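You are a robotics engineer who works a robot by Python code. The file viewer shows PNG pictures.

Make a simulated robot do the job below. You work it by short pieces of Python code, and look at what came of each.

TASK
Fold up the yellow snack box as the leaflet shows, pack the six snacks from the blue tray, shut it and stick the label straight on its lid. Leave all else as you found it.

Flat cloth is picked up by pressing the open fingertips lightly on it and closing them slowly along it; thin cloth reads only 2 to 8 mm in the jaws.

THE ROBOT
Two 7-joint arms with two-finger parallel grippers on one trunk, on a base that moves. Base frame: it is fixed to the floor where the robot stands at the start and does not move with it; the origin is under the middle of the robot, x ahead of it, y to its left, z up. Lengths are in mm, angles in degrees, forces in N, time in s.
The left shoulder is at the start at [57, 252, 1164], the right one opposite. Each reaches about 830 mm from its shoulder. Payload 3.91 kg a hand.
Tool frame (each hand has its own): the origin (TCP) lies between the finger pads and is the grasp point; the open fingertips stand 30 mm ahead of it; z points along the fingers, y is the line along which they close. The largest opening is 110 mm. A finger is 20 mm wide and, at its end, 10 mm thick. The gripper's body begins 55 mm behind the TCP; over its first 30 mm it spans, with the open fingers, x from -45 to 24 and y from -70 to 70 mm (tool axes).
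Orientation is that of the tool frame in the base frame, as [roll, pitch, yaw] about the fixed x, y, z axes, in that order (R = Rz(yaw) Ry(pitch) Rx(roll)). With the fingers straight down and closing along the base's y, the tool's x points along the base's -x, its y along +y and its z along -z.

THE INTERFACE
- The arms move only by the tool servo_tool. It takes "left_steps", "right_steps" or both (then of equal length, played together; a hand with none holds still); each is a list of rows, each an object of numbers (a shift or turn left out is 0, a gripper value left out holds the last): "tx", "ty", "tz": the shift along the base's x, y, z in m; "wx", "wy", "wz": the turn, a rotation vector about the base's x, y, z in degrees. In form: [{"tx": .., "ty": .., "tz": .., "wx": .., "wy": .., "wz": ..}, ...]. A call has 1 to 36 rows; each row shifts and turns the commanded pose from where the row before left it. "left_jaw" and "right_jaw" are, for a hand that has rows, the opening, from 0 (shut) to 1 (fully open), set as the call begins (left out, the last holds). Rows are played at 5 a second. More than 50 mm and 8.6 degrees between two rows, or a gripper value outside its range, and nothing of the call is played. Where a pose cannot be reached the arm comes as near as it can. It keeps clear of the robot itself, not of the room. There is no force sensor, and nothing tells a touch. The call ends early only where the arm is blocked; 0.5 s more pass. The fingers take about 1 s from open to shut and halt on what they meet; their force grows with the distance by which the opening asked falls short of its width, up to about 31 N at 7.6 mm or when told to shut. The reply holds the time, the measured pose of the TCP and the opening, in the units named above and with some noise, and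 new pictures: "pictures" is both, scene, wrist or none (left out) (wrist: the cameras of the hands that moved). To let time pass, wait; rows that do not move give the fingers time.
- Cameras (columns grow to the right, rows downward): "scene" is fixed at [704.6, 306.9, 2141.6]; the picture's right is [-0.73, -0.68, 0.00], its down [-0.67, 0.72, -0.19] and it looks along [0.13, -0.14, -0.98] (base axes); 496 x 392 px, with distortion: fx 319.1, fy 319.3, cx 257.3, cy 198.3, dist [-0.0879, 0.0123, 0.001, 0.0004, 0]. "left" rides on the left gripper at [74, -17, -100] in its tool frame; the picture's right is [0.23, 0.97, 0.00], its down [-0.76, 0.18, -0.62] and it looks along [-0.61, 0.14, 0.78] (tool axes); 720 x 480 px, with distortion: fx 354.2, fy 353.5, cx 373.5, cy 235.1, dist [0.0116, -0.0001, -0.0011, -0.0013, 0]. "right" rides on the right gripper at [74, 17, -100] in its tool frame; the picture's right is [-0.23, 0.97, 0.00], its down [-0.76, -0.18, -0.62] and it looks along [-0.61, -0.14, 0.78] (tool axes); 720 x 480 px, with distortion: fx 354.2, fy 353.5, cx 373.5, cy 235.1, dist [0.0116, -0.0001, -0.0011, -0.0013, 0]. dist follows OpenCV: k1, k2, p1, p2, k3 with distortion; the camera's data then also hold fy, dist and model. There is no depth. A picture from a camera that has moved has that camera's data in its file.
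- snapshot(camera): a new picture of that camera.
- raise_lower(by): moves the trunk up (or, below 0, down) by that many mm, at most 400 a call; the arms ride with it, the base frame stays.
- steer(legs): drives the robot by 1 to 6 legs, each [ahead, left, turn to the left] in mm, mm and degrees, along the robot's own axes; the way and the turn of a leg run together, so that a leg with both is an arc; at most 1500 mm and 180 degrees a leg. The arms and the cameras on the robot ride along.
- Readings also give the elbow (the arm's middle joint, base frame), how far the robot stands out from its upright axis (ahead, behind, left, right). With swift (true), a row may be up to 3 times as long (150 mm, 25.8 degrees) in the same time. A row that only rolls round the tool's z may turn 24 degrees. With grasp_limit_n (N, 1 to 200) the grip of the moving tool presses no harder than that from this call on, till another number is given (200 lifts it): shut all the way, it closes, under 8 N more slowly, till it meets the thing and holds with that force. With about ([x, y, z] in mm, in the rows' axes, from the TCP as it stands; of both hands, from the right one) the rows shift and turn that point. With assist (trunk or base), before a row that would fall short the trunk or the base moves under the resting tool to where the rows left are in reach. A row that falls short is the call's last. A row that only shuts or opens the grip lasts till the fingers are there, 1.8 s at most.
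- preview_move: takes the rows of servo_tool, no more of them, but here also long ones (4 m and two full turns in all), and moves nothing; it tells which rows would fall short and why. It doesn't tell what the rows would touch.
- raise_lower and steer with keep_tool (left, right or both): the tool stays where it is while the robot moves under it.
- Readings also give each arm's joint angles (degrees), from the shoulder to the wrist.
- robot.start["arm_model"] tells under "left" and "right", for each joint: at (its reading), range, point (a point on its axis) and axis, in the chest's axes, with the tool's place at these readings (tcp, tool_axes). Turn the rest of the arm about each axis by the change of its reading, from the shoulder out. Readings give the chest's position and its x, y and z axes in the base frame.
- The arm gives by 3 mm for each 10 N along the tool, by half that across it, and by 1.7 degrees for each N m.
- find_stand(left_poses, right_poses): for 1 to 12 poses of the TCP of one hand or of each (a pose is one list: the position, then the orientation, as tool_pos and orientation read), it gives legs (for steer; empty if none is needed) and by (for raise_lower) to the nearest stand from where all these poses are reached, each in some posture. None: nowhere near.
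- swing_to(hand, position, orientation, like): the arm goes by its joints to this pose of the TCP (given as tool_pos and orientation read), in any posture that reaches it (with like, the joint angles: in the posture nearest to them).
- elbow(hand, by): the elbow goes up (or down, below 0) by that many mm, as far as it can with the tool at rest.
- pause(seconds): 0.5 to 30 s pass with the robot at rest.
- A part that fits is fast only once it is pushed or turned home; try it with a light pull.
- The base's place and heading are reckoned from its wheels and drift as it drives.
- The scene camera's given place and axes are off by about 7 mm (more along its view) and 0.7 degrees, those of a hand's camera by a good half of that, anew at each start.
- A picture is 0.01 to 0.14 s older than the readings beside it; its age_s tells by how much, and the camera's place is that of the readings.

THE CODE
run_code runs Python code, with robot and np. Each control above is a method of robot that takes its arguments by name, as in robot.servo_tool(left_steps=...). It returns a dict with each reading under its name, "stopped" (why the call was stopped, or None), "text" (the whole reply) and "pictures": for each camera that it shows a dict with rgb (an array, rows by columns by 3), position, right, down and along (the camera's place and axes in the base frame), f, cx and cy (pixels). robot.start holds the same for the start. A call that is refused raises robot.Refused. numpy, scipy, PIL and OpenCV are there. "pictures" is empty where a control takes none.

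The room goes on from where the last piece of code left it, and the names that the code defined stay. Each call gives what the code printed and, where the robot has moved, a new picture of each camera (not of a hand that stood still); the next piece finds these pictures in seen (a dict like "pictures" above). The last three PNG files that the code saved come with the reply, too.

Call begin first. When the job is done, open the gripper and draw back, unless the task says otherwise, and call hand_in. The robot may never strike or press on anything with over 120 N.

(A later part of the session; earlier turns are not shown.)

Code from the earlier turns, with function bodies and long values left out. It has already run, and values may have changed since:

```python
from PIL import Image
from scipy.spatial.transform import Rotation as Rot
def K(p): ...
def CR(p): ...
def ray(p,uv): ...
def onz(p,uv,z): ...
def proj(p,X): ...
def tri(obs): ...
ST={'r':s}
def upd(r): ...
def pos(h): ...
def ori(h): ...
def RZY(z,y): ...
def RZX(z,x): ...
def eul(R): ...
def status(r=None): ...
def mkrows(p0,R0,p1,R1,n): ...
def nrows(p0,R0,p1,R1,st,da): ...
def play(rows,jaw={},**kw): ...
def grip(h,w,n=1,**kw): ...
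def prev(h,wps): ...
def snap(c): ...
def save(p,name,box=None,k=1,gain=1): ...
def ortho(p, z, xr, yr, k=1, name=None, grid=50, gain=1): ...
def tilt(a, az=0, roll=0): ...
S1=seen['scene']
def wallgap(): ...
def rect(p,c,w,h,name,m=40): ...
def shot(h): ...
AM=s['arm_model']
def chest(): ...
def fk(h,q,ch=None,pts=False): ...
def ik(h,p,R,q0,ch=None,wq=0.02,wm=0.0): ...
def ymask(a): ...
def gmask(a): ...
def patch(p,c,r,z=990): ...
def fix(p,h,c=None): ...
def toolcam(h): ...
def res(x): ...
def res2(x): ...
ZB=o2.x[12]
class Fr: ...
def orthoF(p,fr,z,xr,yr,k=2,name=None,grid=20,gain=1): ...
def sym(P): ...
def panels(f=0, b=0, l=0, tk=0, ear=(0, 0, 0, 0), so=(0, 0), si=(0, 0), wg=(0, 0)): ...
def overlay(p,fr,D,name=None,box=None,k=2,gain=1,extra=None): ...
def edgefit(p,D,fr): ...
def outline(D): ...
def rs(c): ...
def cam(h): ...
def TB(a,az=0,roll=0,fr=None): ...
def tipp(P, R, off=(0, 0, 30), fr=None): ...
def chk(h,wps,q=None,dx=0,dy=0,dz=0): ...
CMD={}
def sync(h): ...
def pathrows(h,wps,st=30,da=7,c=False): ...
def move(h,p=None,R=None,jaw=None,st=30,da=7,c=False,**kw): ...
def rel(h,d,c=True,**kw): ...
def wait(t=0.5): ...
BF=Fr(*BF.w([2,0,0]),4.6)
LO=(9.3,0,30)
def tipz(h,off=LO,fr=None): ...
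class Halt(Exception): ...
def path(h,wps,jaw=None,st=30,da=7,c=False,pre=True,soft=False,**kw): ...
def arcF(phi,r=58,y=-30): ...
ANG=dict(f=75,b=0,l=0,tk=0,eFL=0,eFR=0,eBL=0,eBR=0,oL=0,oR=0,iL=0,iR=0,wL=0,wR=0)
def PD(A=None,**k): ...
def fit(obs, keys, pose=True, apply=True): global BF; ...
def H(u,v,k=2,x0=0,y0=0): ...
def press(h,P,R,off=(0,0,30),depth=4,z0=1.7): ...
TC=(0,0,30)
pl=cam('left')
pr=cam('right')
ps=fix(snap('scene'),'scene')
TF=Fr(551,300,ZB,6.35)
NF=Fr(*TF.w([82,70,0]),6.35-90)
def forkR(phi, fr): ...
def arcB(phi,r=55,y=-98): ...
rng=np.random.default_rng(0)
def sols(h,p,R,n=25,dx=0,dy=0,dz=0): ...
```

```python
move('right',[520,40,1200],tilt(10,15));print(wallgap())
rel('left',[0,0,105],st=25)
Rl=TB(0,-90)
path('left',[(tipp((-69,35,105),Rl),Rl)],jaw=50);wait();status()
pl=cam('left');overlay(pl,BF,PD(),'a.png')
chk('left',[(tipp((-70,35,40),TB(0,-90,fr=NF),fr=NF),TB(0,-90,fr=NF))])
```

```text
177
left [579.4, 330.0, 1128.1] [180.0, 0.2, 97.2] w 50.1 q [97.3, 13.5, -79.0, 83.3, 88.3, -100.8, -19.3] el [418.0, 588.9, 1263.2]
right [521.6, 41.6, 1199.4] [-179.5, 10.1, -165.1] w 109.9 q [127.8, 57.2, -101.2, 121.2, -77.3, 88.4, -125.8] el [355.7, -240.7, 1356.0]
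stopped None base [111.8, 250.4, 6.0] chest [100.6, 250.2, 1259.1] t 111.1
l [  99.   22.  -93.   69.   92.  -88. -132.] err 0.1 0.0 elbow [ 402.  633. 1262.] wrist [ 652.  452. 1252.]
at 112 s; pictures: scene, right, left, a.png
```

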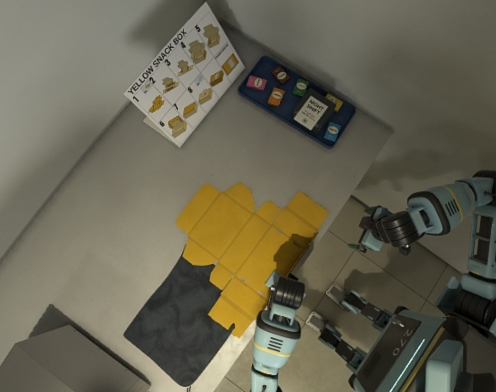

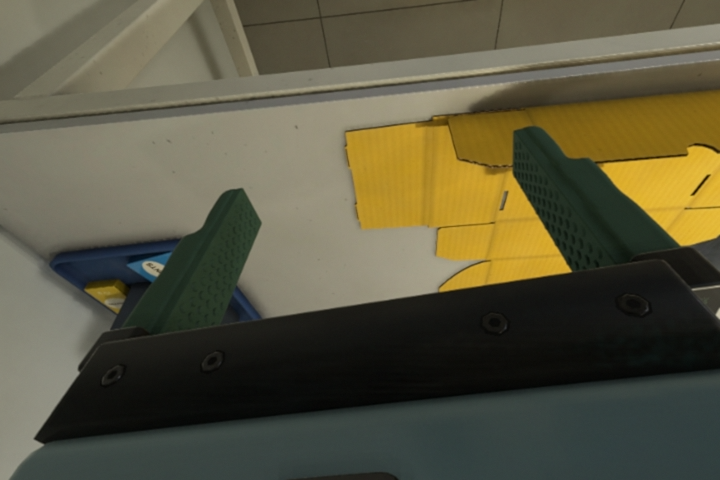

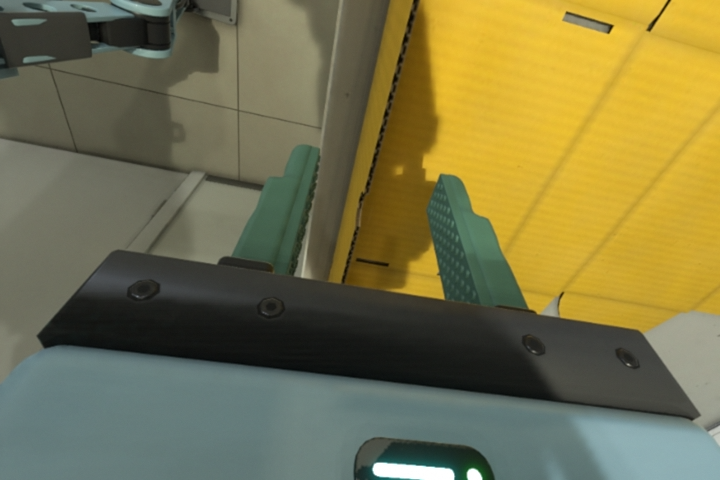

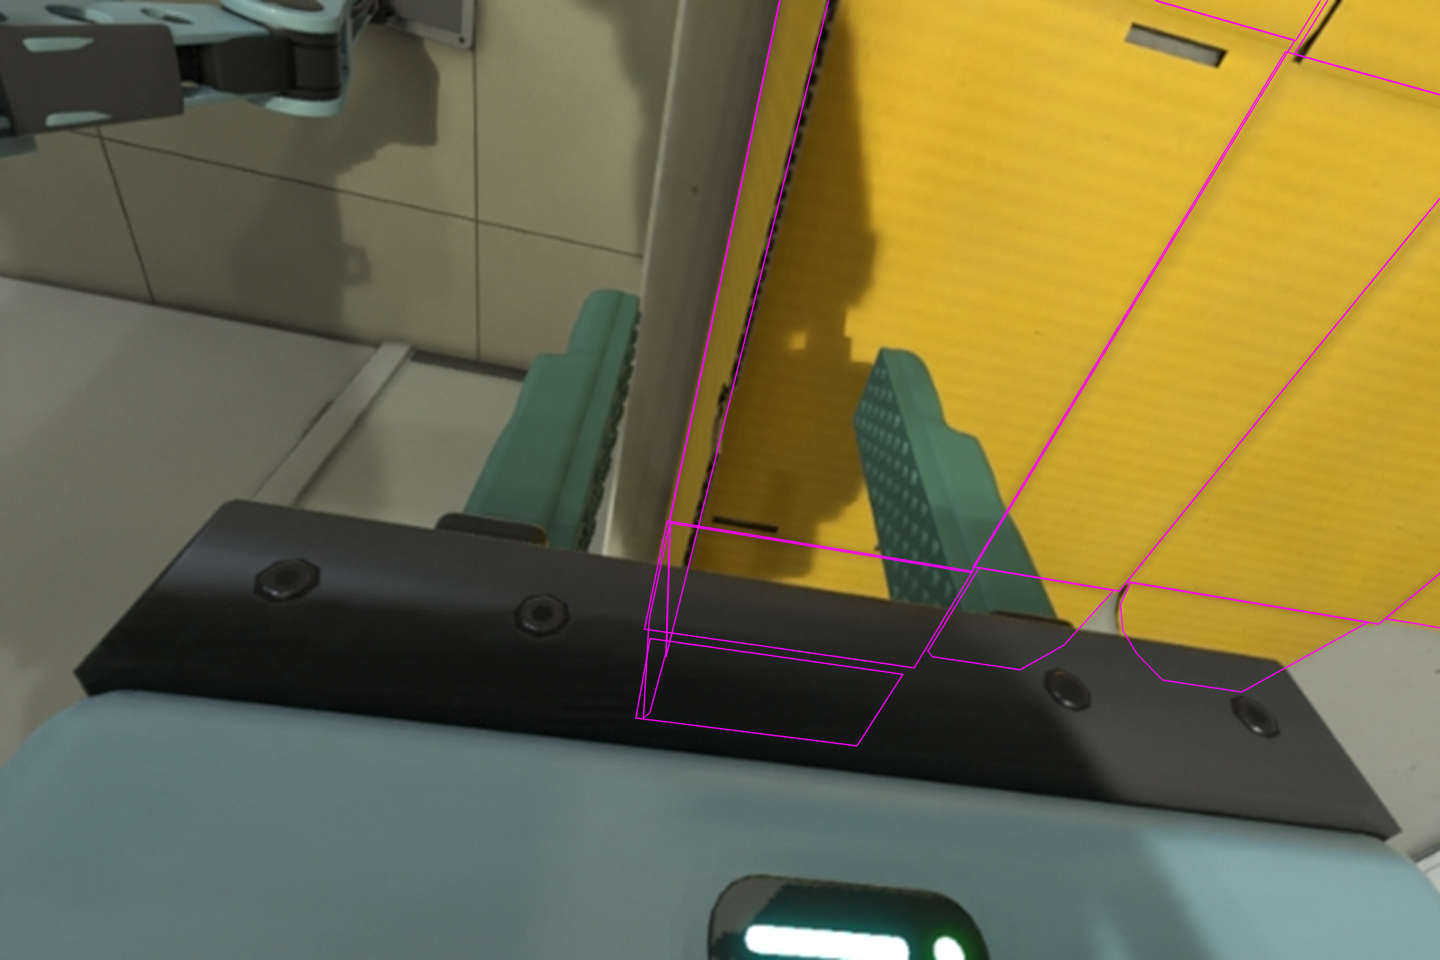

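```python
move('left',tipp((-71,35,30),Rl),Rl,st=20);grip('left',0);print(ST['r']['left_width']);sync('left')
def carry(h,to,lift=2,n=12,st=25,da=6):
    # moves the held box from BF to frame `to`
    global BF
    p,R=CMD[h];pl_=BF.l(p);Rl_=BF.R.inv()*R;W=[(p+[0,0,lift],R)]
    for t in np.linspace(0,1,n+1)[1:]:
        f=Fr(*(BF.o*(1-t)+to.o*t),BF.a*(1-t)+to.a*t);W.append((f.w(pl_)+[0,0,lift],f.R*Rl_))
    W.append((to.w(pl_),to.R*Rl_))
    path(h,W,c=True,st=st,da=da);BF=to
carry('left',NF,n=18);status()
ps=fix(snap('scene'),'scene');overlay(ps,BF,PD(),'b.png',(160,160,350,350),5)
pr=cam('right');overlay(pr,BF,PD(),'a.png')
```

```text
2.7
left [651.7, 453.9, 1051.2] [-179.9, -0.2, 6.3] w 2.6 q [93.3, 22.2, -85.2, 69.9, 84.8, -91.5, -132.2] el [402.2, 631.1, 1234.4]
right [521.5, 42.0, 1199.3] [-179.5, 10.1, -165.1] w 109.9 q [129.7, 56.9, -103.5, 121.2, -76.7, 87.3, -126.0] el [354.6, -242.5, 1360.2]
stopped None base [111.8, 250.4, 6.0] chest [100.7, 250.3, 1259.1] t 117.9
at 119 s; pictures: scene, left, b.png, a.png
```

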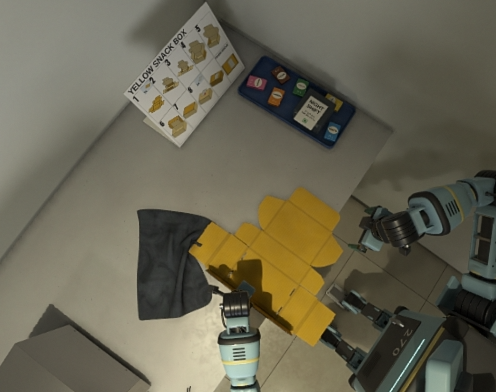

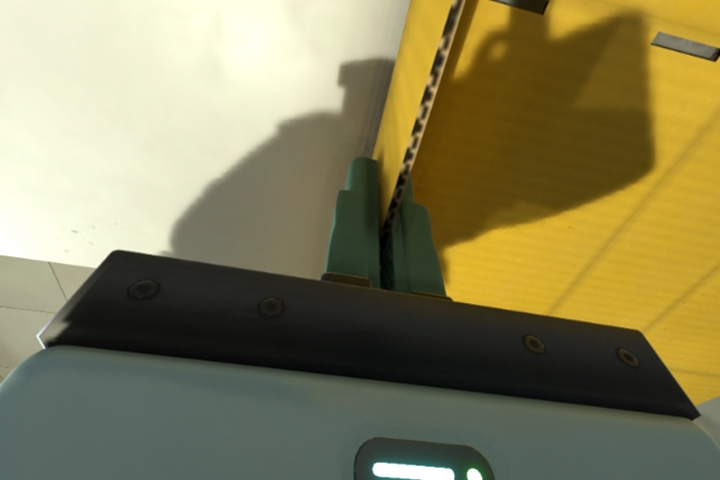

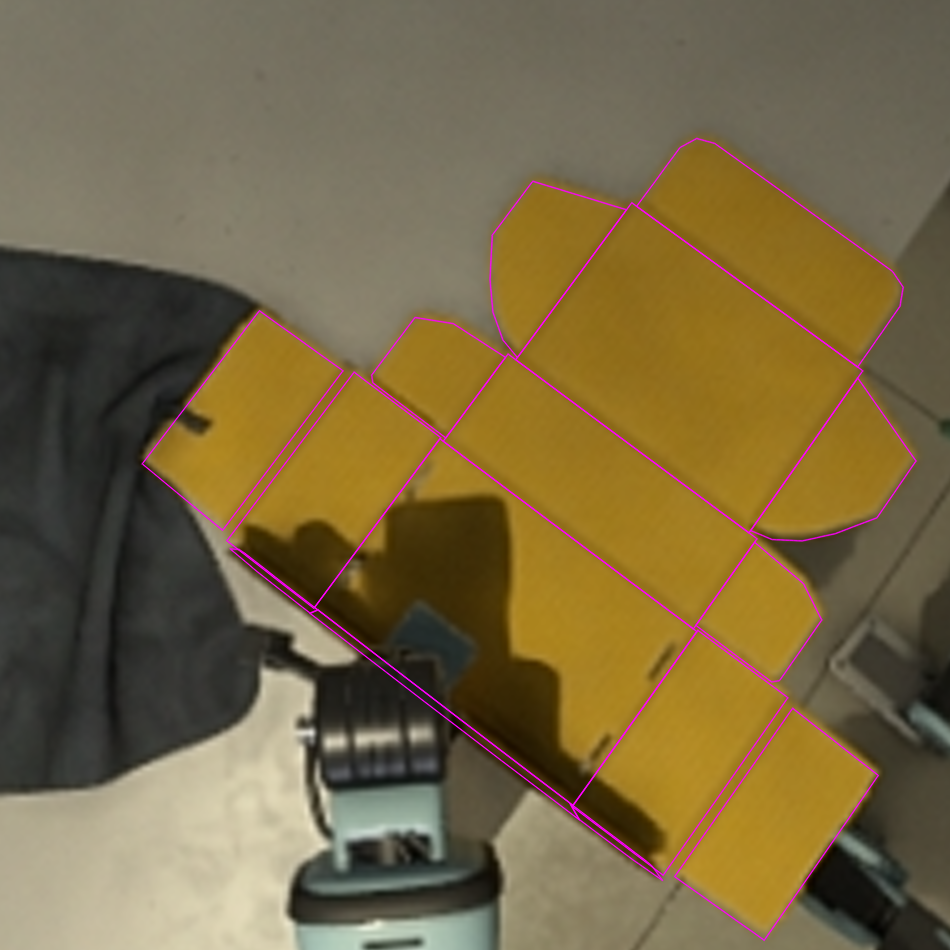

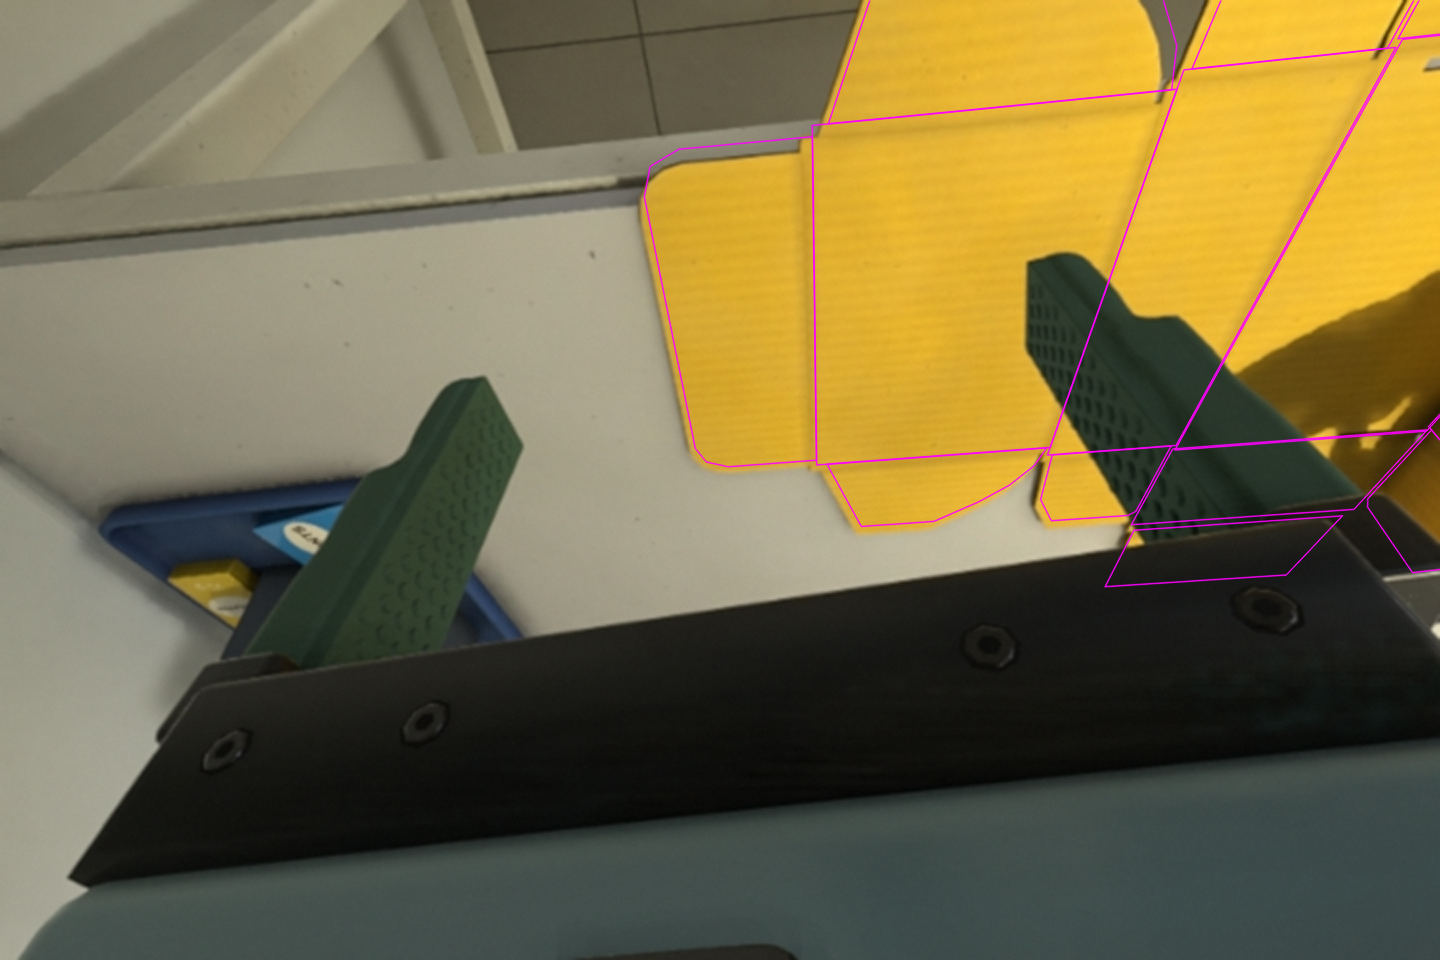

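```python
grip('left',50);rel('left',[0,0,70]);
S3=fix(snap('scene'),'scene')
a=ortho(fix(S1,'scene'),991,(480,1250),(250,950),1.2,None,50,1.5)
move('left',[600,520,1230],tilt(15,-90));
move('left',[700,560,1230],tilt(10,0));status()
pl=cam('left');S3=fix(snap('scene'),'scene')
b=ortho(S3,991,(480,1250),(250,950),1.2,None,50,1.5)
Image.fromarray(np.hstack([a,b])).save('a.png')
ortho(pl,991,(700,1300),(250,950),1.6,'b.png',50,1.3)
```

```text
left off by [ 0.1 -1.4 -4.1]
left [700.3, 560.4, 1231.0] [179.9, 10.0, 179.9] w 50.4 q [110.7, 25.4, -83.7, 53.9, 88.6, -97.2, 22.6] el [387.4, 650.7, 1330.3]
right [522.2, 42.2, 1200.1] [-179.5, 10.1, -165.1] w 109.9 q [129.8, 56.9, -103.5, 121.2, -76.7, 87.3, -126.0] el [352.7, -243.4, 1360.6]
stopped None base [111.8, 250.4, 6.0] chest [101.4, 250.6, 1260.6] t 126.6
at 127 s; pictures: scene, left, a.png, b.png
```

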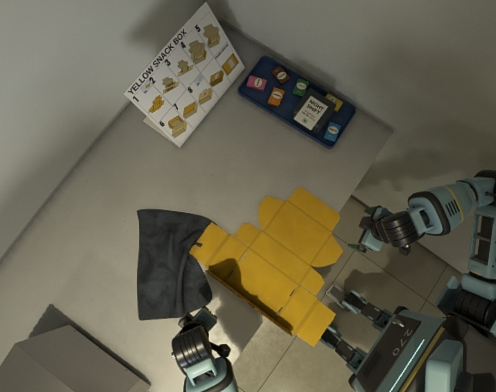

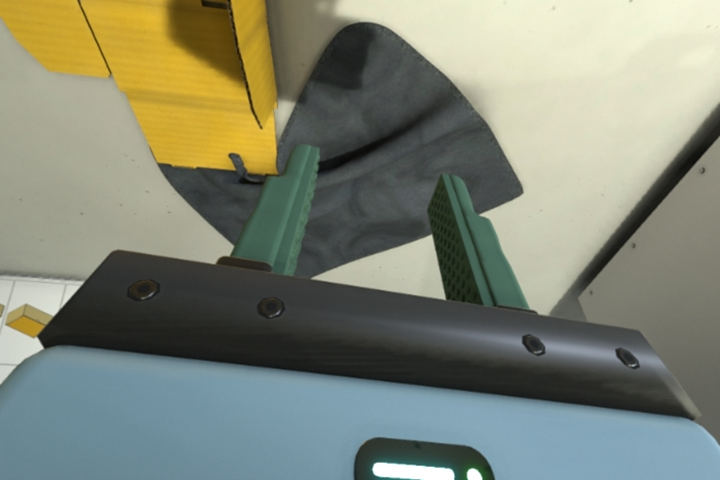

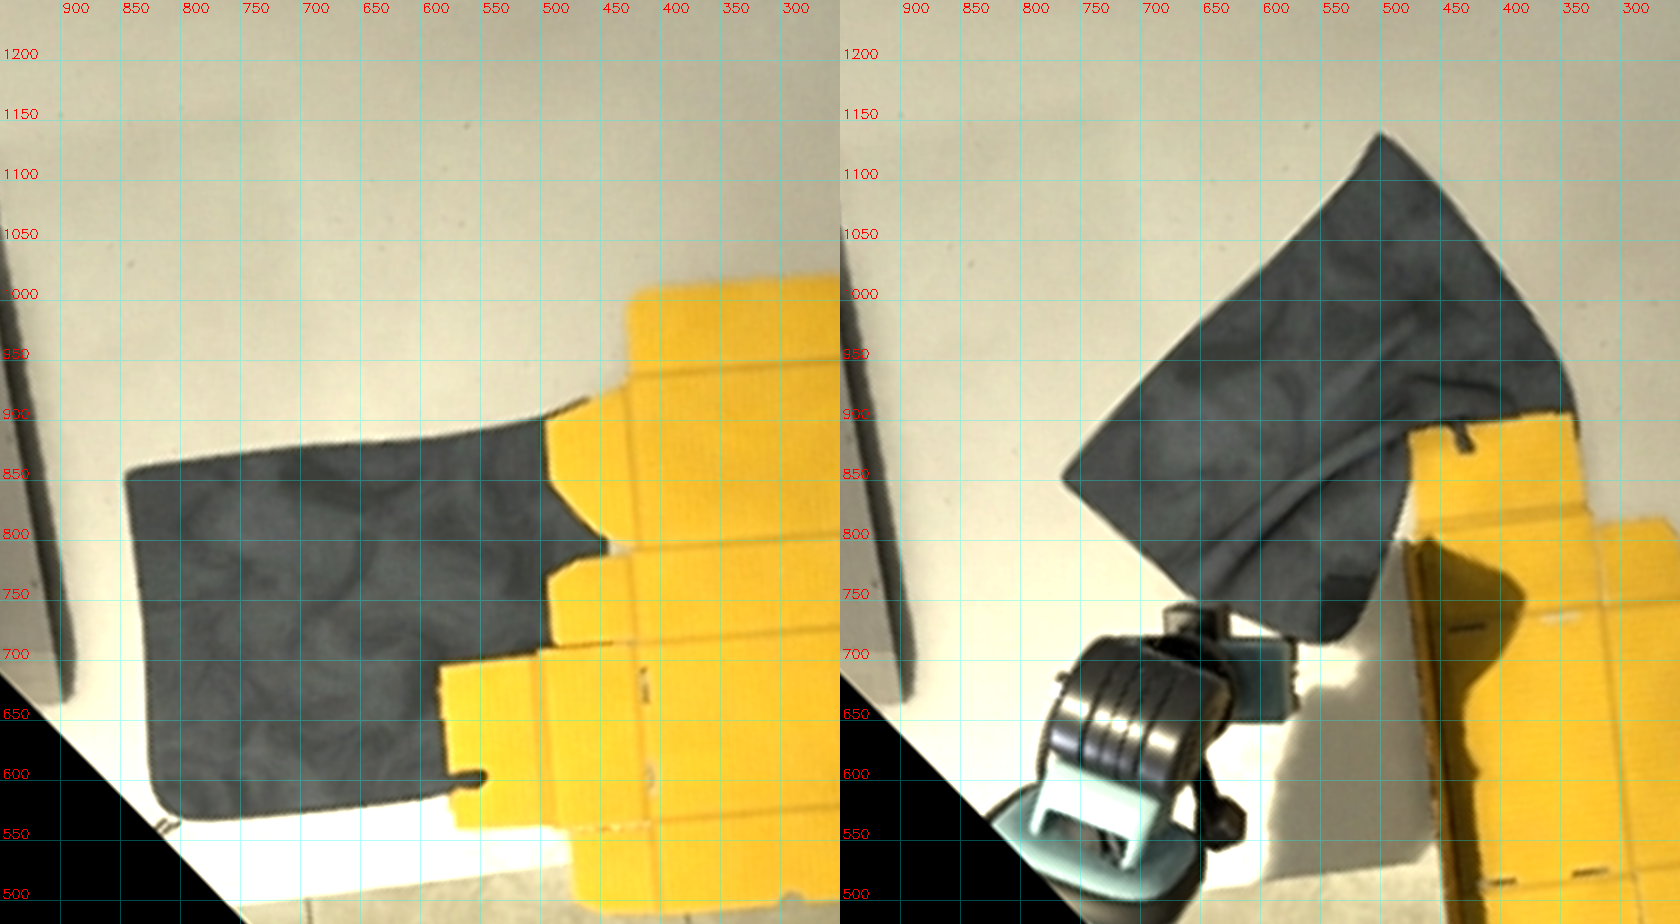

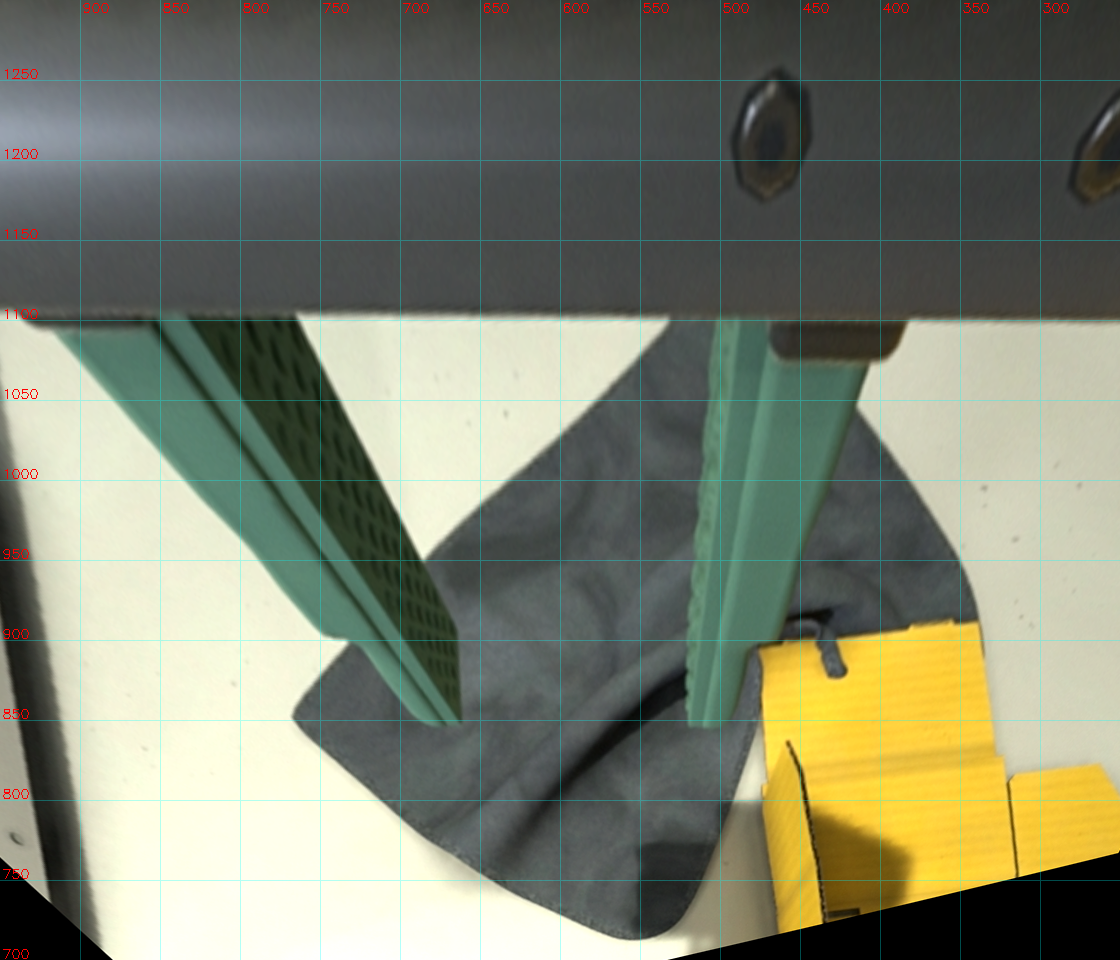

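```python
CLOTH0=dict(A=(567,822),D=(857,846),C=(920,455),B=(625,395))
Rl=TB(10,0)
move('left',tipp((10,0,120),Rl,LO),Rl,jaw=100)
pl=cam('left');overlay(pl,BF,PD(),'a.png')
pr=cam('right');overlay(pr,BF,PD(),'b.png')
```

```text
at 131 s; pictures: scene, left, a.png, b.png
```

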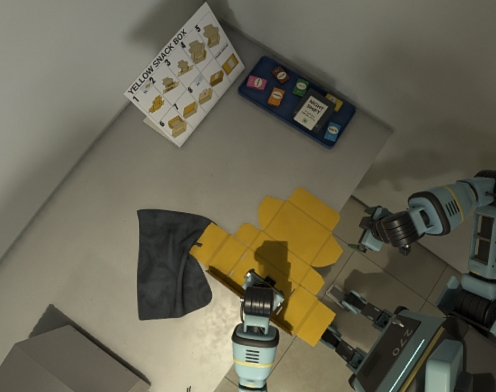

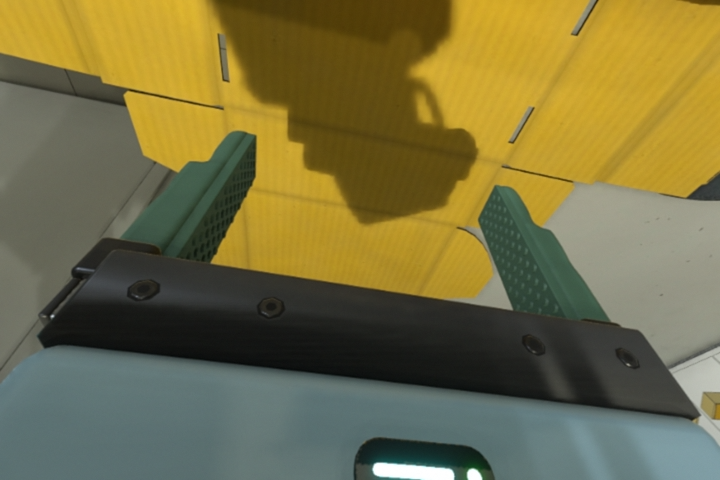

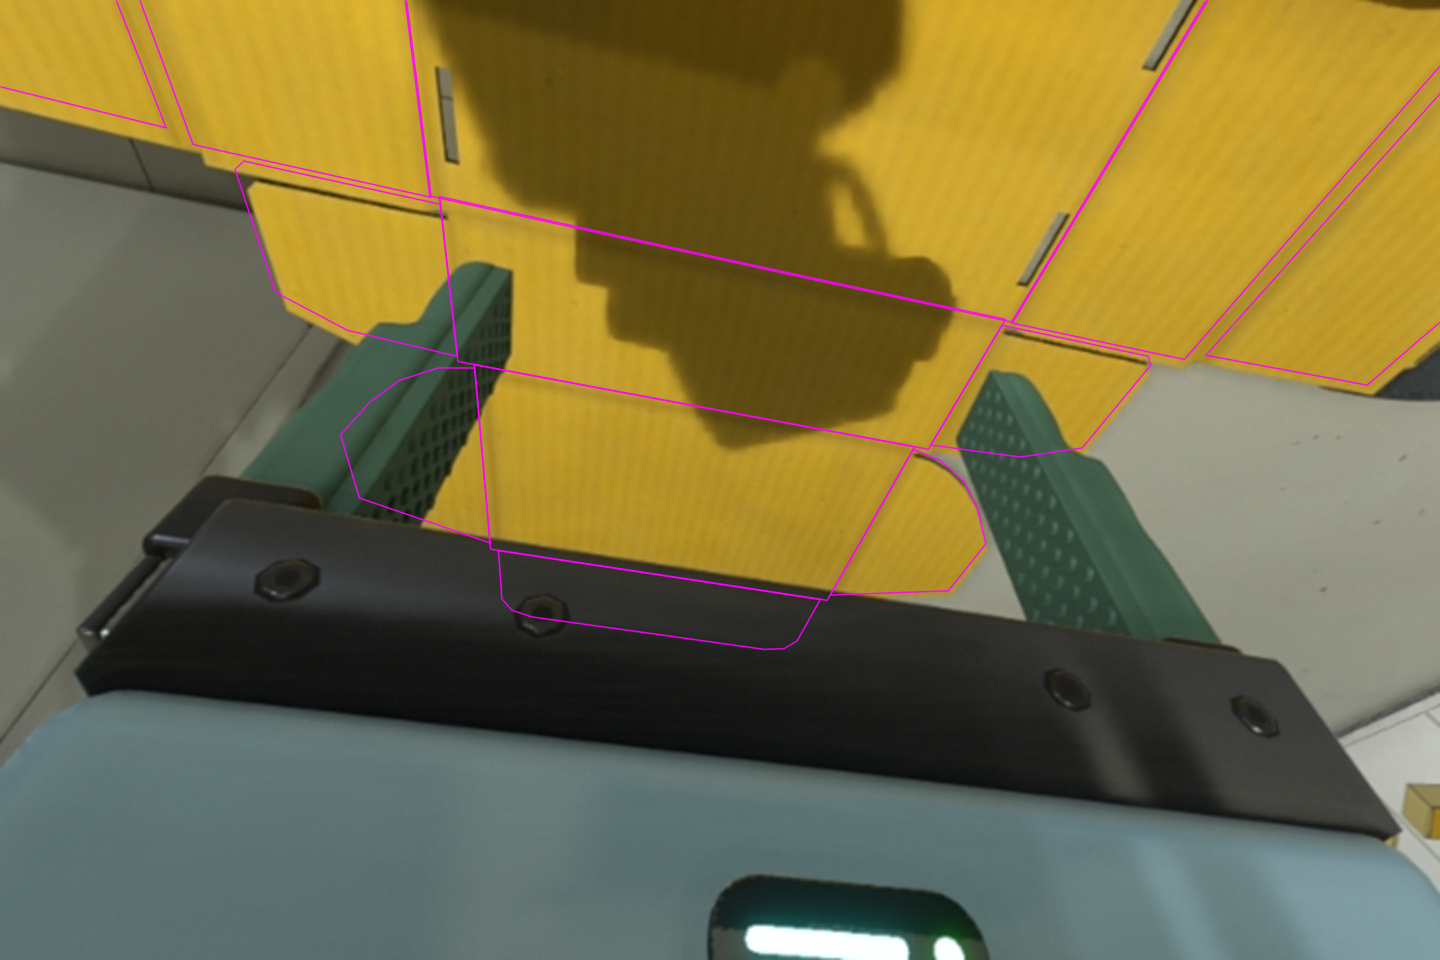

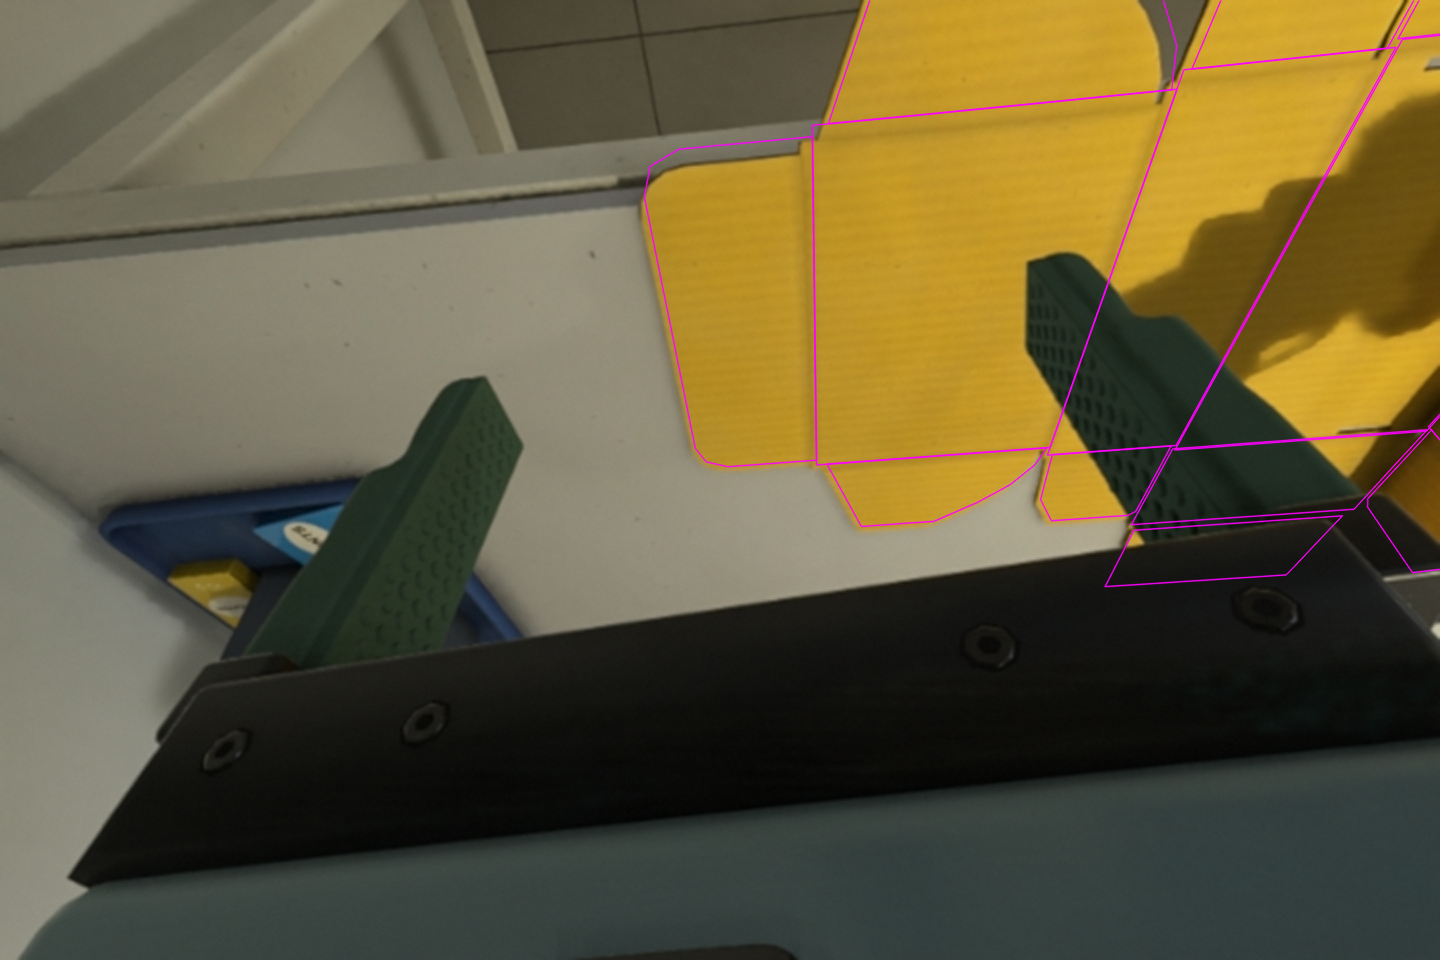

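```python
fit([(pl,None,(24,-107,0),H(443,68)),(pl,None,(54,-107,0),H(453,162)),(pl,None,(24,107,0),H(1064,213)),(pl,None,(54,107,0),H(1023,284)),(pl,None,(-24,107,0),H(1149,68)),(pr,'l',1,H(801,141)),(pr,'wL',5,H(860,531))],[])
print(TF.l(BF.o),BF.a)
def jpath(h,q1,n=8,dx=0):
    q0=np.array(ST['r'][h+'_joint angles']);c,C=chest();ch=(c+TF.R.apply([dx,0,0]),C)
    for t in np.linspace(0,1,n+1):
        tcp,Rt,P=fk(h,q0+(np.array(q1)-q0)*t,ch,True);print('%.2f'%t,'tip',TF.l(tcp+30*Rt[:,2]).round(),'wrist',TF.l(P[5]).round(),'elbow',TF.l(P[3]).round())
R=forkR(0,BF);pA=tipp((129,-200,0),R)
qA,e,a=ik('right',pA,R,[12,15,-55,117,-68,-61,-19],wm=6);print(qA,e,a)
jpath('right',qA);print('wall at y=',TF.l([630,-385,0]))
```

```text
shift [ 2.4 -3.9  0.7] {} res [-0.3  0.3 -0.3  0.   0.5 -0.1  0.4  0.1  0.4 -0.4 -0.6 -0.4 -0.9 -0.2]
[83.9 65.8  0. ] -82.99306537194265
[ -3.1  18.9 -59.8 127.5 -81.5 -61.8 -18. ] 0.08402135051178934 0.009059491121727055
0.00 tip [ -52. -252.  179.] wrist [ -90. -256.  395.] elbow [-257. -515.  369.]
0.12 tip [ -57. -148.  113.] wrist [ -76. -221.  320.] elbow [-214. -497.  322.]
0.25 tip [-87. -48.  75.] wrist [ -80. -188.  244.] elbow [-188. -477.  259.]
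0.38 tip [-123.   35.   72.] wrist [-102. -158.  175.] elbow [-182. -456.  185.]
0.50 tip [-143.   87.   94.] wrist [-138. -131.  116.] elbow [-201. -434.  110.]
0.62 tip [-137.  101.  117.] wrist [-183. -109.   69.] elbow [-244. -410.   41.]
0.75 tip [-112.   75.  117.] wrist [-233.  -90.   36.] elbow [-309. -385.  -14.]
0.88 tip [-94.  15.  76.] wrist [-284.  -77.   13.] elbow [-390. -360.  -48.]
1.00 tip [-115.  -65.   -0.] wrist [-334.  -68.   -0.] elbow [-481. -334.  -55.]
wall at y= [   2.8 -689.5 -992.5]
at 131 s; pictures: none, as the robot has not moved
```

```python
Rl=TB(10,0)
press('left',(10,0),Rl,LO,depth=5)
R=forkR(0,BF);pA=tipp((135,-165,85),R)
qA,e,a=ik('right',pA,R,qA,wm=6);print(qA,e,a);jpath('right',qA,6)
grip('right',30)
upd(robot.swing_to(hand='right',position=[float(v) for v in pA],orientation=eul(R),like=[float(v) for v in qA]));status()
```

```text
press left [ 9.7 -0.1  0.5]
[  3.9  13.3 -55.9 138.  -66.  -64.7 -38.9] 0.1965936184093995 0.023850927732964305
0.00 tip [ -52. -253.  179.] wrist [ -90. -257.  396.] elbow [-256. -516.  368.]
0.17 tip [ -81. -100.  108.] wrist [ -84. -201.  304.] elbow [-200. -488.  308.]
0.33 tip [-146.   30.  105.] wrist [-109. -153.  221.] elbow [-171. -456.  220.]
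0.50 tip [-184.  102.  162.] wrist [-154. -116.  158.] elbow [-183. -421.  121.]
0.67 tip [-156.  100.  218.] wrist [-207.  -90.  119.] elbow [-236. -383.   28.]
0.83 tip [-93.  32. 198.] wrist [-257.  -76.   97.] elbow [-326. -344.  -38.]
1.00 tip [-79. -71.  85.] wrist [-299.  -73.   85.] elbow [-439. -304.  -65.]
Traceback (most recent call last):
  File "code36", line 6, in <module>
    upd(robot.swing_to(hand='right',position=[float(v) for v in pA],orientation=eul(R),like=[float(v) for v in qA]));status()
        ~~~~~~~~~~~~~~^^^^^^^^^^^^^^^^^^^^^^^^^^^^^^^^^^^^^^^^^^^^^^^^^^^^^^^^^^^^^^^^^^^^^^^^^^^^^^^^^^^^^^^^^^^^^
Refused: it found no way there; nothing moved
at 135 s; pictures: scene, right, left
```

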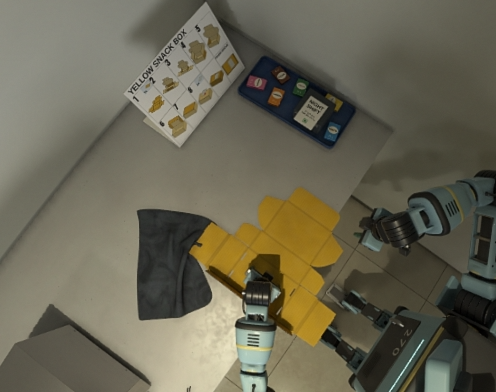

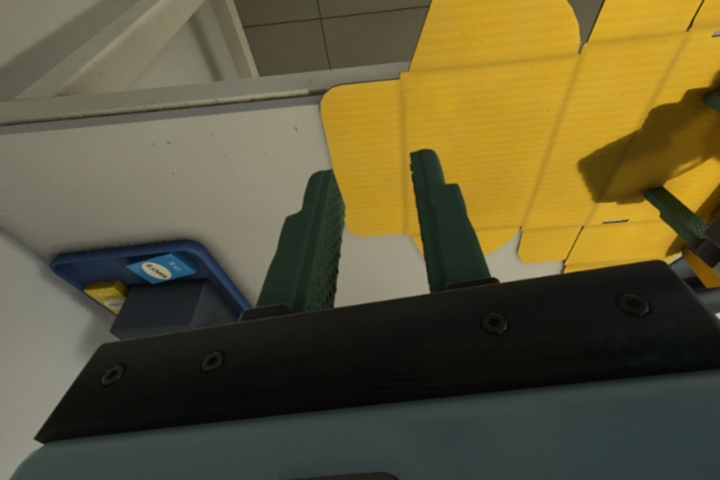

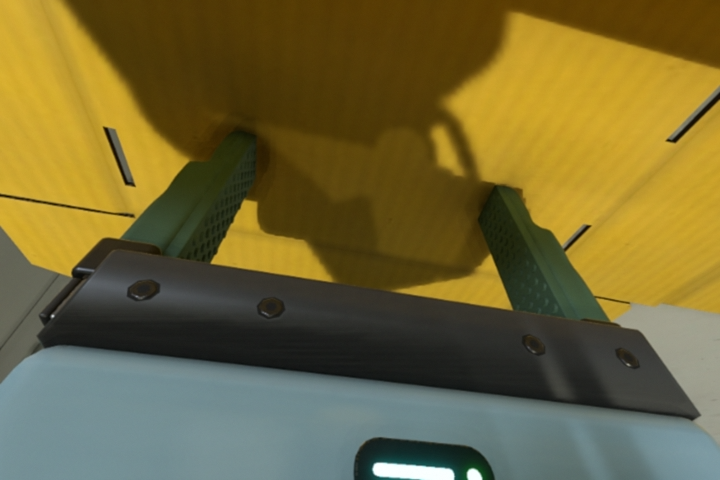

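```python
def P6(p,R): return [float(v) for v in p]+eul(R)
L=[P6(tipp((129,-190,0),forkR(0,BF)),forkR(0,BF))]+[P6(tipp(arcB(a),forkR(min(a,90),BF)),forkR(min(a,90),BF)) for a in(0,45,90,135)]
for l in L+[P6(pA,R)]:
    r=robot.find_stand(right_poses=[l]);print(r['text'])
print(robot.find_stand(right_poses=L,left_poses=[P6(pos('left'),ori('left'))])['text'])
```

```text
code37:2: UserWarning: Gimbal lock detected. Setting third angle to zero since it is not possible to uniquely determine all angles.
  L=[P6(tipp((129,-190,0),forkR(0,BF)),forkR(0,BF))]+[P6(tipp(arcB(a),forkR(min(a,90),BF)),forkR(min(a,90),BF)) for a in(0,45,90,135)]
legs: [[-75.0, 0.0, 0.0]]
by: 0.0
legs: []
by: 0.0
legs: []
by: 0.0
legs: []
by: 0.0
legs: []
by: 0.0
legs: []
by: 0.0
legs: [[0.0, 0.0, -15.0]]
by: 0.0
at 135 s; pictures: scene
```

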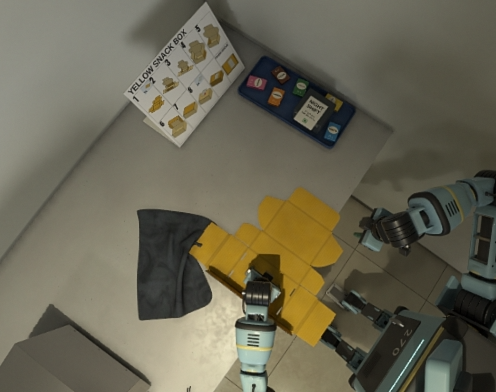

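```python
import warnings;warnings.filterwarnings('ignore')
rel('left',[0,0,110],st=25)
upd(robot.steer(legs=[[-35,90,0]]));status()
print(robot.find_stand(right_poses=L,left_poses=[P6(tipp((10,0,0),Rl,LO),Rl)])['text'])
pA=tipp((150,-165,85),R)
qA,e,a=ik('right',pA,R,qA,wm=6);print(qA,e,a);jpath('right',qA,6)
```

```text
left [582.3, 452.8, 1130.0] [-180.0, 9.9, 97.2] w 100.6 q [99.5, 18.3, -81.9, 75.5, 94.6, -90.4, -31.2] el [361.5, 699.2, 1271.4]
right [475.5, 132.4, 1201.5] [-179.4, 10.1, -165.1] w 30.2 q [129.7, 56.8, -103.5, 121.3, -76.7, 87.3, -125.9] el [310.2, -153.5, 1362.0]
stopped None base [69.7, 338.5, 6.0] chest [54.8, 338.7, 1258.7] t 137.9
legs: [[75.0, 0.0, 0.0], [0.0, 0.0, -15.0]]
by: 0.0
[  1.2  29.1 -36.4 143.  -48.7 -56.4 -33.6] 2.854564946103302 0.2917938230008335
0.00 tip [ -89. -159.  177.] wrist [-127. -162.  394.] elbow [-293. -422.  369.]
0.17 tip [-125.  -13.  124.] wrist [-126. -121.  316.] elbow [-247. -404.  306.]
0.33 tip [-178.   99.  139.] wrist [-145.  -89.  247.] elbow [-229. -386.  223.]
0.50 tip [-191.  149.  199.] wrist [-176.  -71.  191.] elbow [-244. -366.  133.]
0.67 tip [-145.  123.  239.] wrist [-213.  -65.  147.] elbow [-295. -347.   51.]
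0.83 tip [-82.  35. 201.] wrist [-253.  -71.  112.] elbow [-377. -326.   -9.]
1.00 tip [-77. -85.  83.] wrist [-297.  -87.   82.] elbow [-481. -306.  -36.]
at 138 s; pictures: scene, right, left
```

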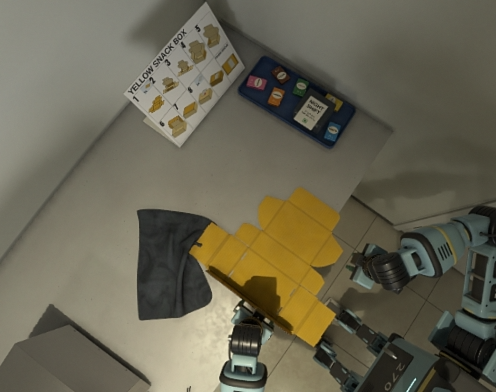

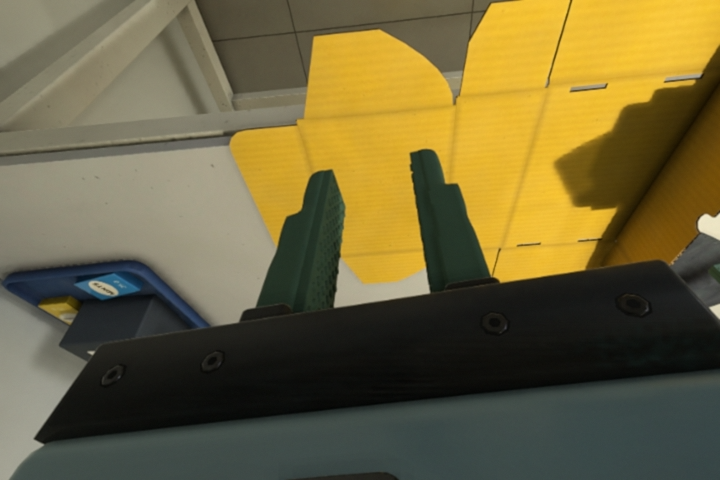

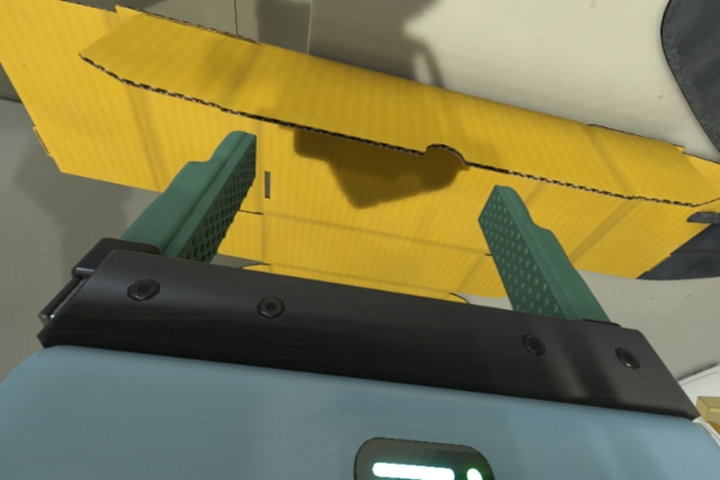

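```python
def swingq(h,q):
    t,Rt=fk(h,q);return upd(robot.swing_to(hand=h,position=[float(v) for v in t],orientation=eul(Rot.from_matrix(Rt)),like=[float(v) for v in q]))
pA=tipp((150,-90,95),R)
qA,e,a=ik('right',pA,R,qA,wm=6);print(qA,e,a);jpath('right',qA,6)
move('left',pos('left')+[40,60,30],None)
q0=np.array(ST['r']['right_joint angles'])
for t in (0.55,1):
    try:
        swingq('right',q0+(qA-q0)*t);status()
    except robot.Refused as e: print(t,e);break
```

```text
[ 13.8  26.4 -33.8 133.8 -37.3 -55.9 -37.2] 0.1439874234540159 0.012569071567141125
0.00 tip [ -89. -159.  177.] wrist [-127. -162.  394.] elbow [-293. -422.  369.]
0.17 tip [-117.  -11.  142.] wrist [-122. -121.  332.] elbow [-247. -403.  314.]
0.33 tip [-155.  103.  171.] wrist [-130.  -89.  275.] elbow [-223. -382.  241.]
0.50 tip [-154.  150.  237.] wrist [-147.  -70.  225.] elbow [-226. -360.  158.]
0.67 tip [-95. 121. 276.] wrist [-169.  -63.  181.] elbow [-261. -338.   76.]
0.83 tip [-21.  32. 230.] wrist [-193.  -70.  138.] elbow [-325. -316.    7.]
1.00 tip [ -4. -85.  95.] wrist [-224.  -88.   95.] elbow [-414. -293.  -36.]
0.55 it found no way there; nothing moved
at 139 s; pictures: scene, left
```

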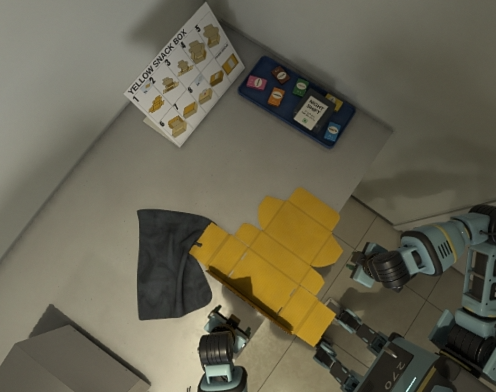

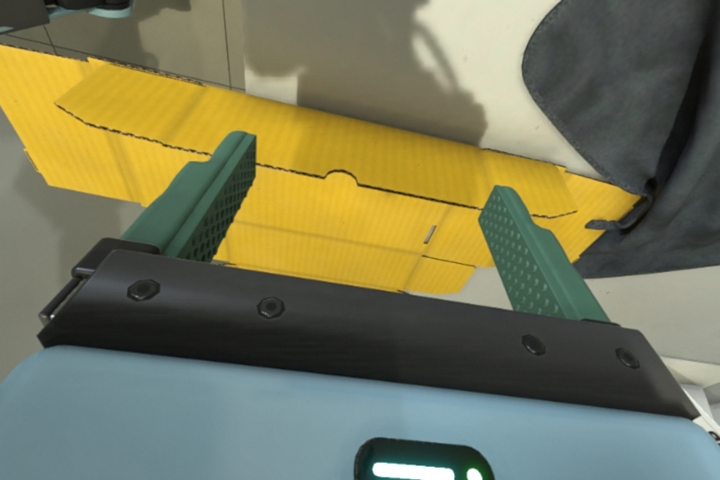

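```python
for t in (0.2,0.45,0.7,1):
    try:
        swingq('right',q0+(qA-q0)*t);print(t,ST['r']['right_joint angles'],TF.l(pos('right')),ST['r']['stopped'])
    except robot.Refused as e: print(t,e);break
status()
```

```text
0.2 [104.5, 50.6, -86.9, 123.8, -69.8, 60.2, -107.6] [-122.9   -3.5  166.9] None
0.45 [80.2, 43.6, -75.2, 126.7, -54.8, 21.3, -89.1] [-156.6  112.4  220.1] None
0.7 it found no way there; nothing moved
left [623.8, 510.7, 1159.8] [-179.9, 9.7, 97.0] w 100.6 q [101.9, 18.9, -80.0, 62.5, 95.2, -94.9, -44.1] el [361.4, 703.0, 1286.3]
right [382.9, 394.4, 1212.6] [98.4, -44.0, -174.4] w 30.2 q [80.2, 43.6, -75.2, 126.7, -54.8, 21.3, -89.1] el [372.8, -92.7, 1185.1]
stopped None base [69.7, 338.4, 6.0] chest [56.9, 337.2, 1260.9] t 142.9
at 143 s; pictures: scene, right
```

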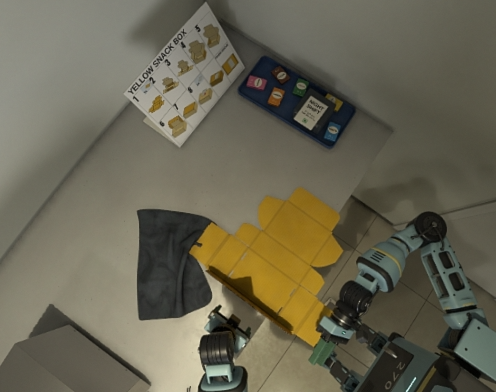

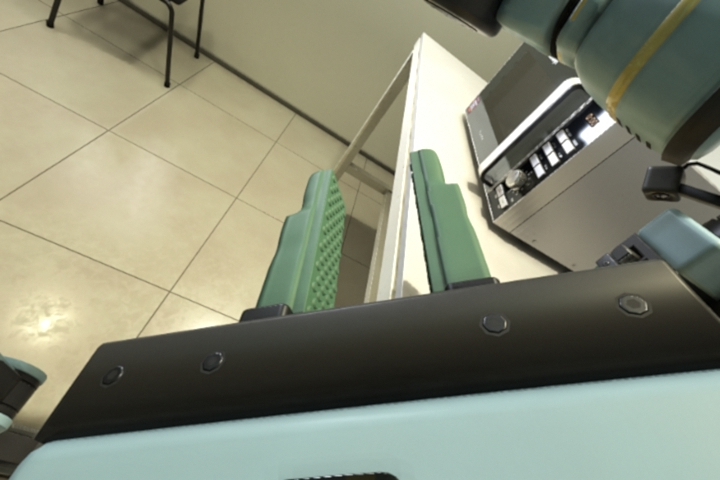

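```python
for t in (1,0.85,0.78,0.62):
    try:
        swingq('right',q0+(qA-q0)*t);print(t,ST['r']['right_joint angles'],TF.l(pos('right')),ST['r']['stopped']);break
    except robot.Refused as e: print(t,e)
status()
prev('right',[(pA,R)])
```

```text
1 [38.1, 44.4, -62.4, 133.8, -38.4, -73.8, -12.3] [-31.8 -86.5  95.7] None
left [622.9, 509.2, 1159.4] [-179.8, 9.7, 97.2] w 100.6 q [101.8, 18.9, -80.0, 62.5, 95.2, -94.9, -44.1] el [361.4, 703.0, 1286.3]
right [529.0, 210.5, 1088.2] [-89.9, 0.2, -83.1] w 30.2 q [38.1, 44.4, -62.4, 133.8, -38.4, -73.8, -12.3] el [267.3, -108.2, 1044.7]
stopped None base [69.7, 338.4, 6.0] chest [57.0, 337.3, 1260.8] t 146.0
every row is in reach
at 146 s; pictures: scene, right
```

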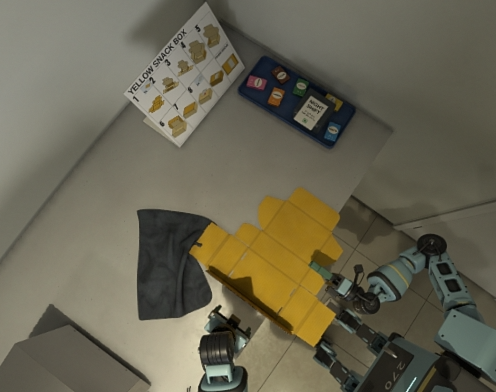

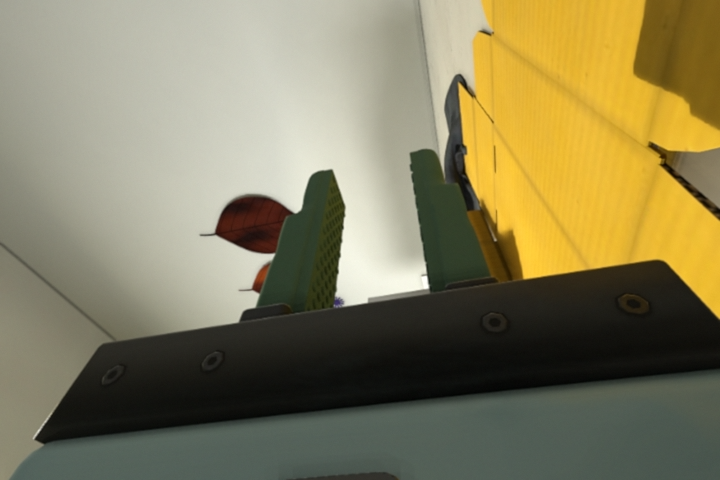

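```python
move('left',tipp((10,0,115),Rl,LO),Rl)
pl=cam('left');overlay(pl,BF,PD(),'a.png')
press('left',(10,0),Rl,LO,depth=5)
W=[(tipp((140,-115,80),R),R),(tipp((138,-150,45),R),R),(tipp((135,-190,35),R),R),(tipp((133,-190,0),R),R)]
path('right',W,st=20);wait();print(tipz('right',TC));status()
pr=cam('right');overlay(pr,BF,PD(),'b.png')
```

```text
left off by [-0.8 -1.1  4.3]
press left [11.2 -0.9  0.9]
[ 134.4 -190.1    0.5]
left [627.9, 359.8, 1024.5] [179.9, 10.3, 96.7] w 100.1 q [90.6, -1.7, -85.0, 48.2, 87.8, -81.3, -40.2] el [382.0, 585.5, 1217.2]
right [425.1, 214.6, 993.0] [-90.0, 0.3, -83.2] w 30.2 q [21.1, 43.8, -73.6, 132.2, -65.1, -77.3, -2.2] el [193.4, -114.4, 1006.1]
stopped None base [69.7, 338.4, 6.0] chest [56.6, 336.1, 1260.1] t 153.7
at 154 s; pictures: scene, right, left, a.png, b.png
```

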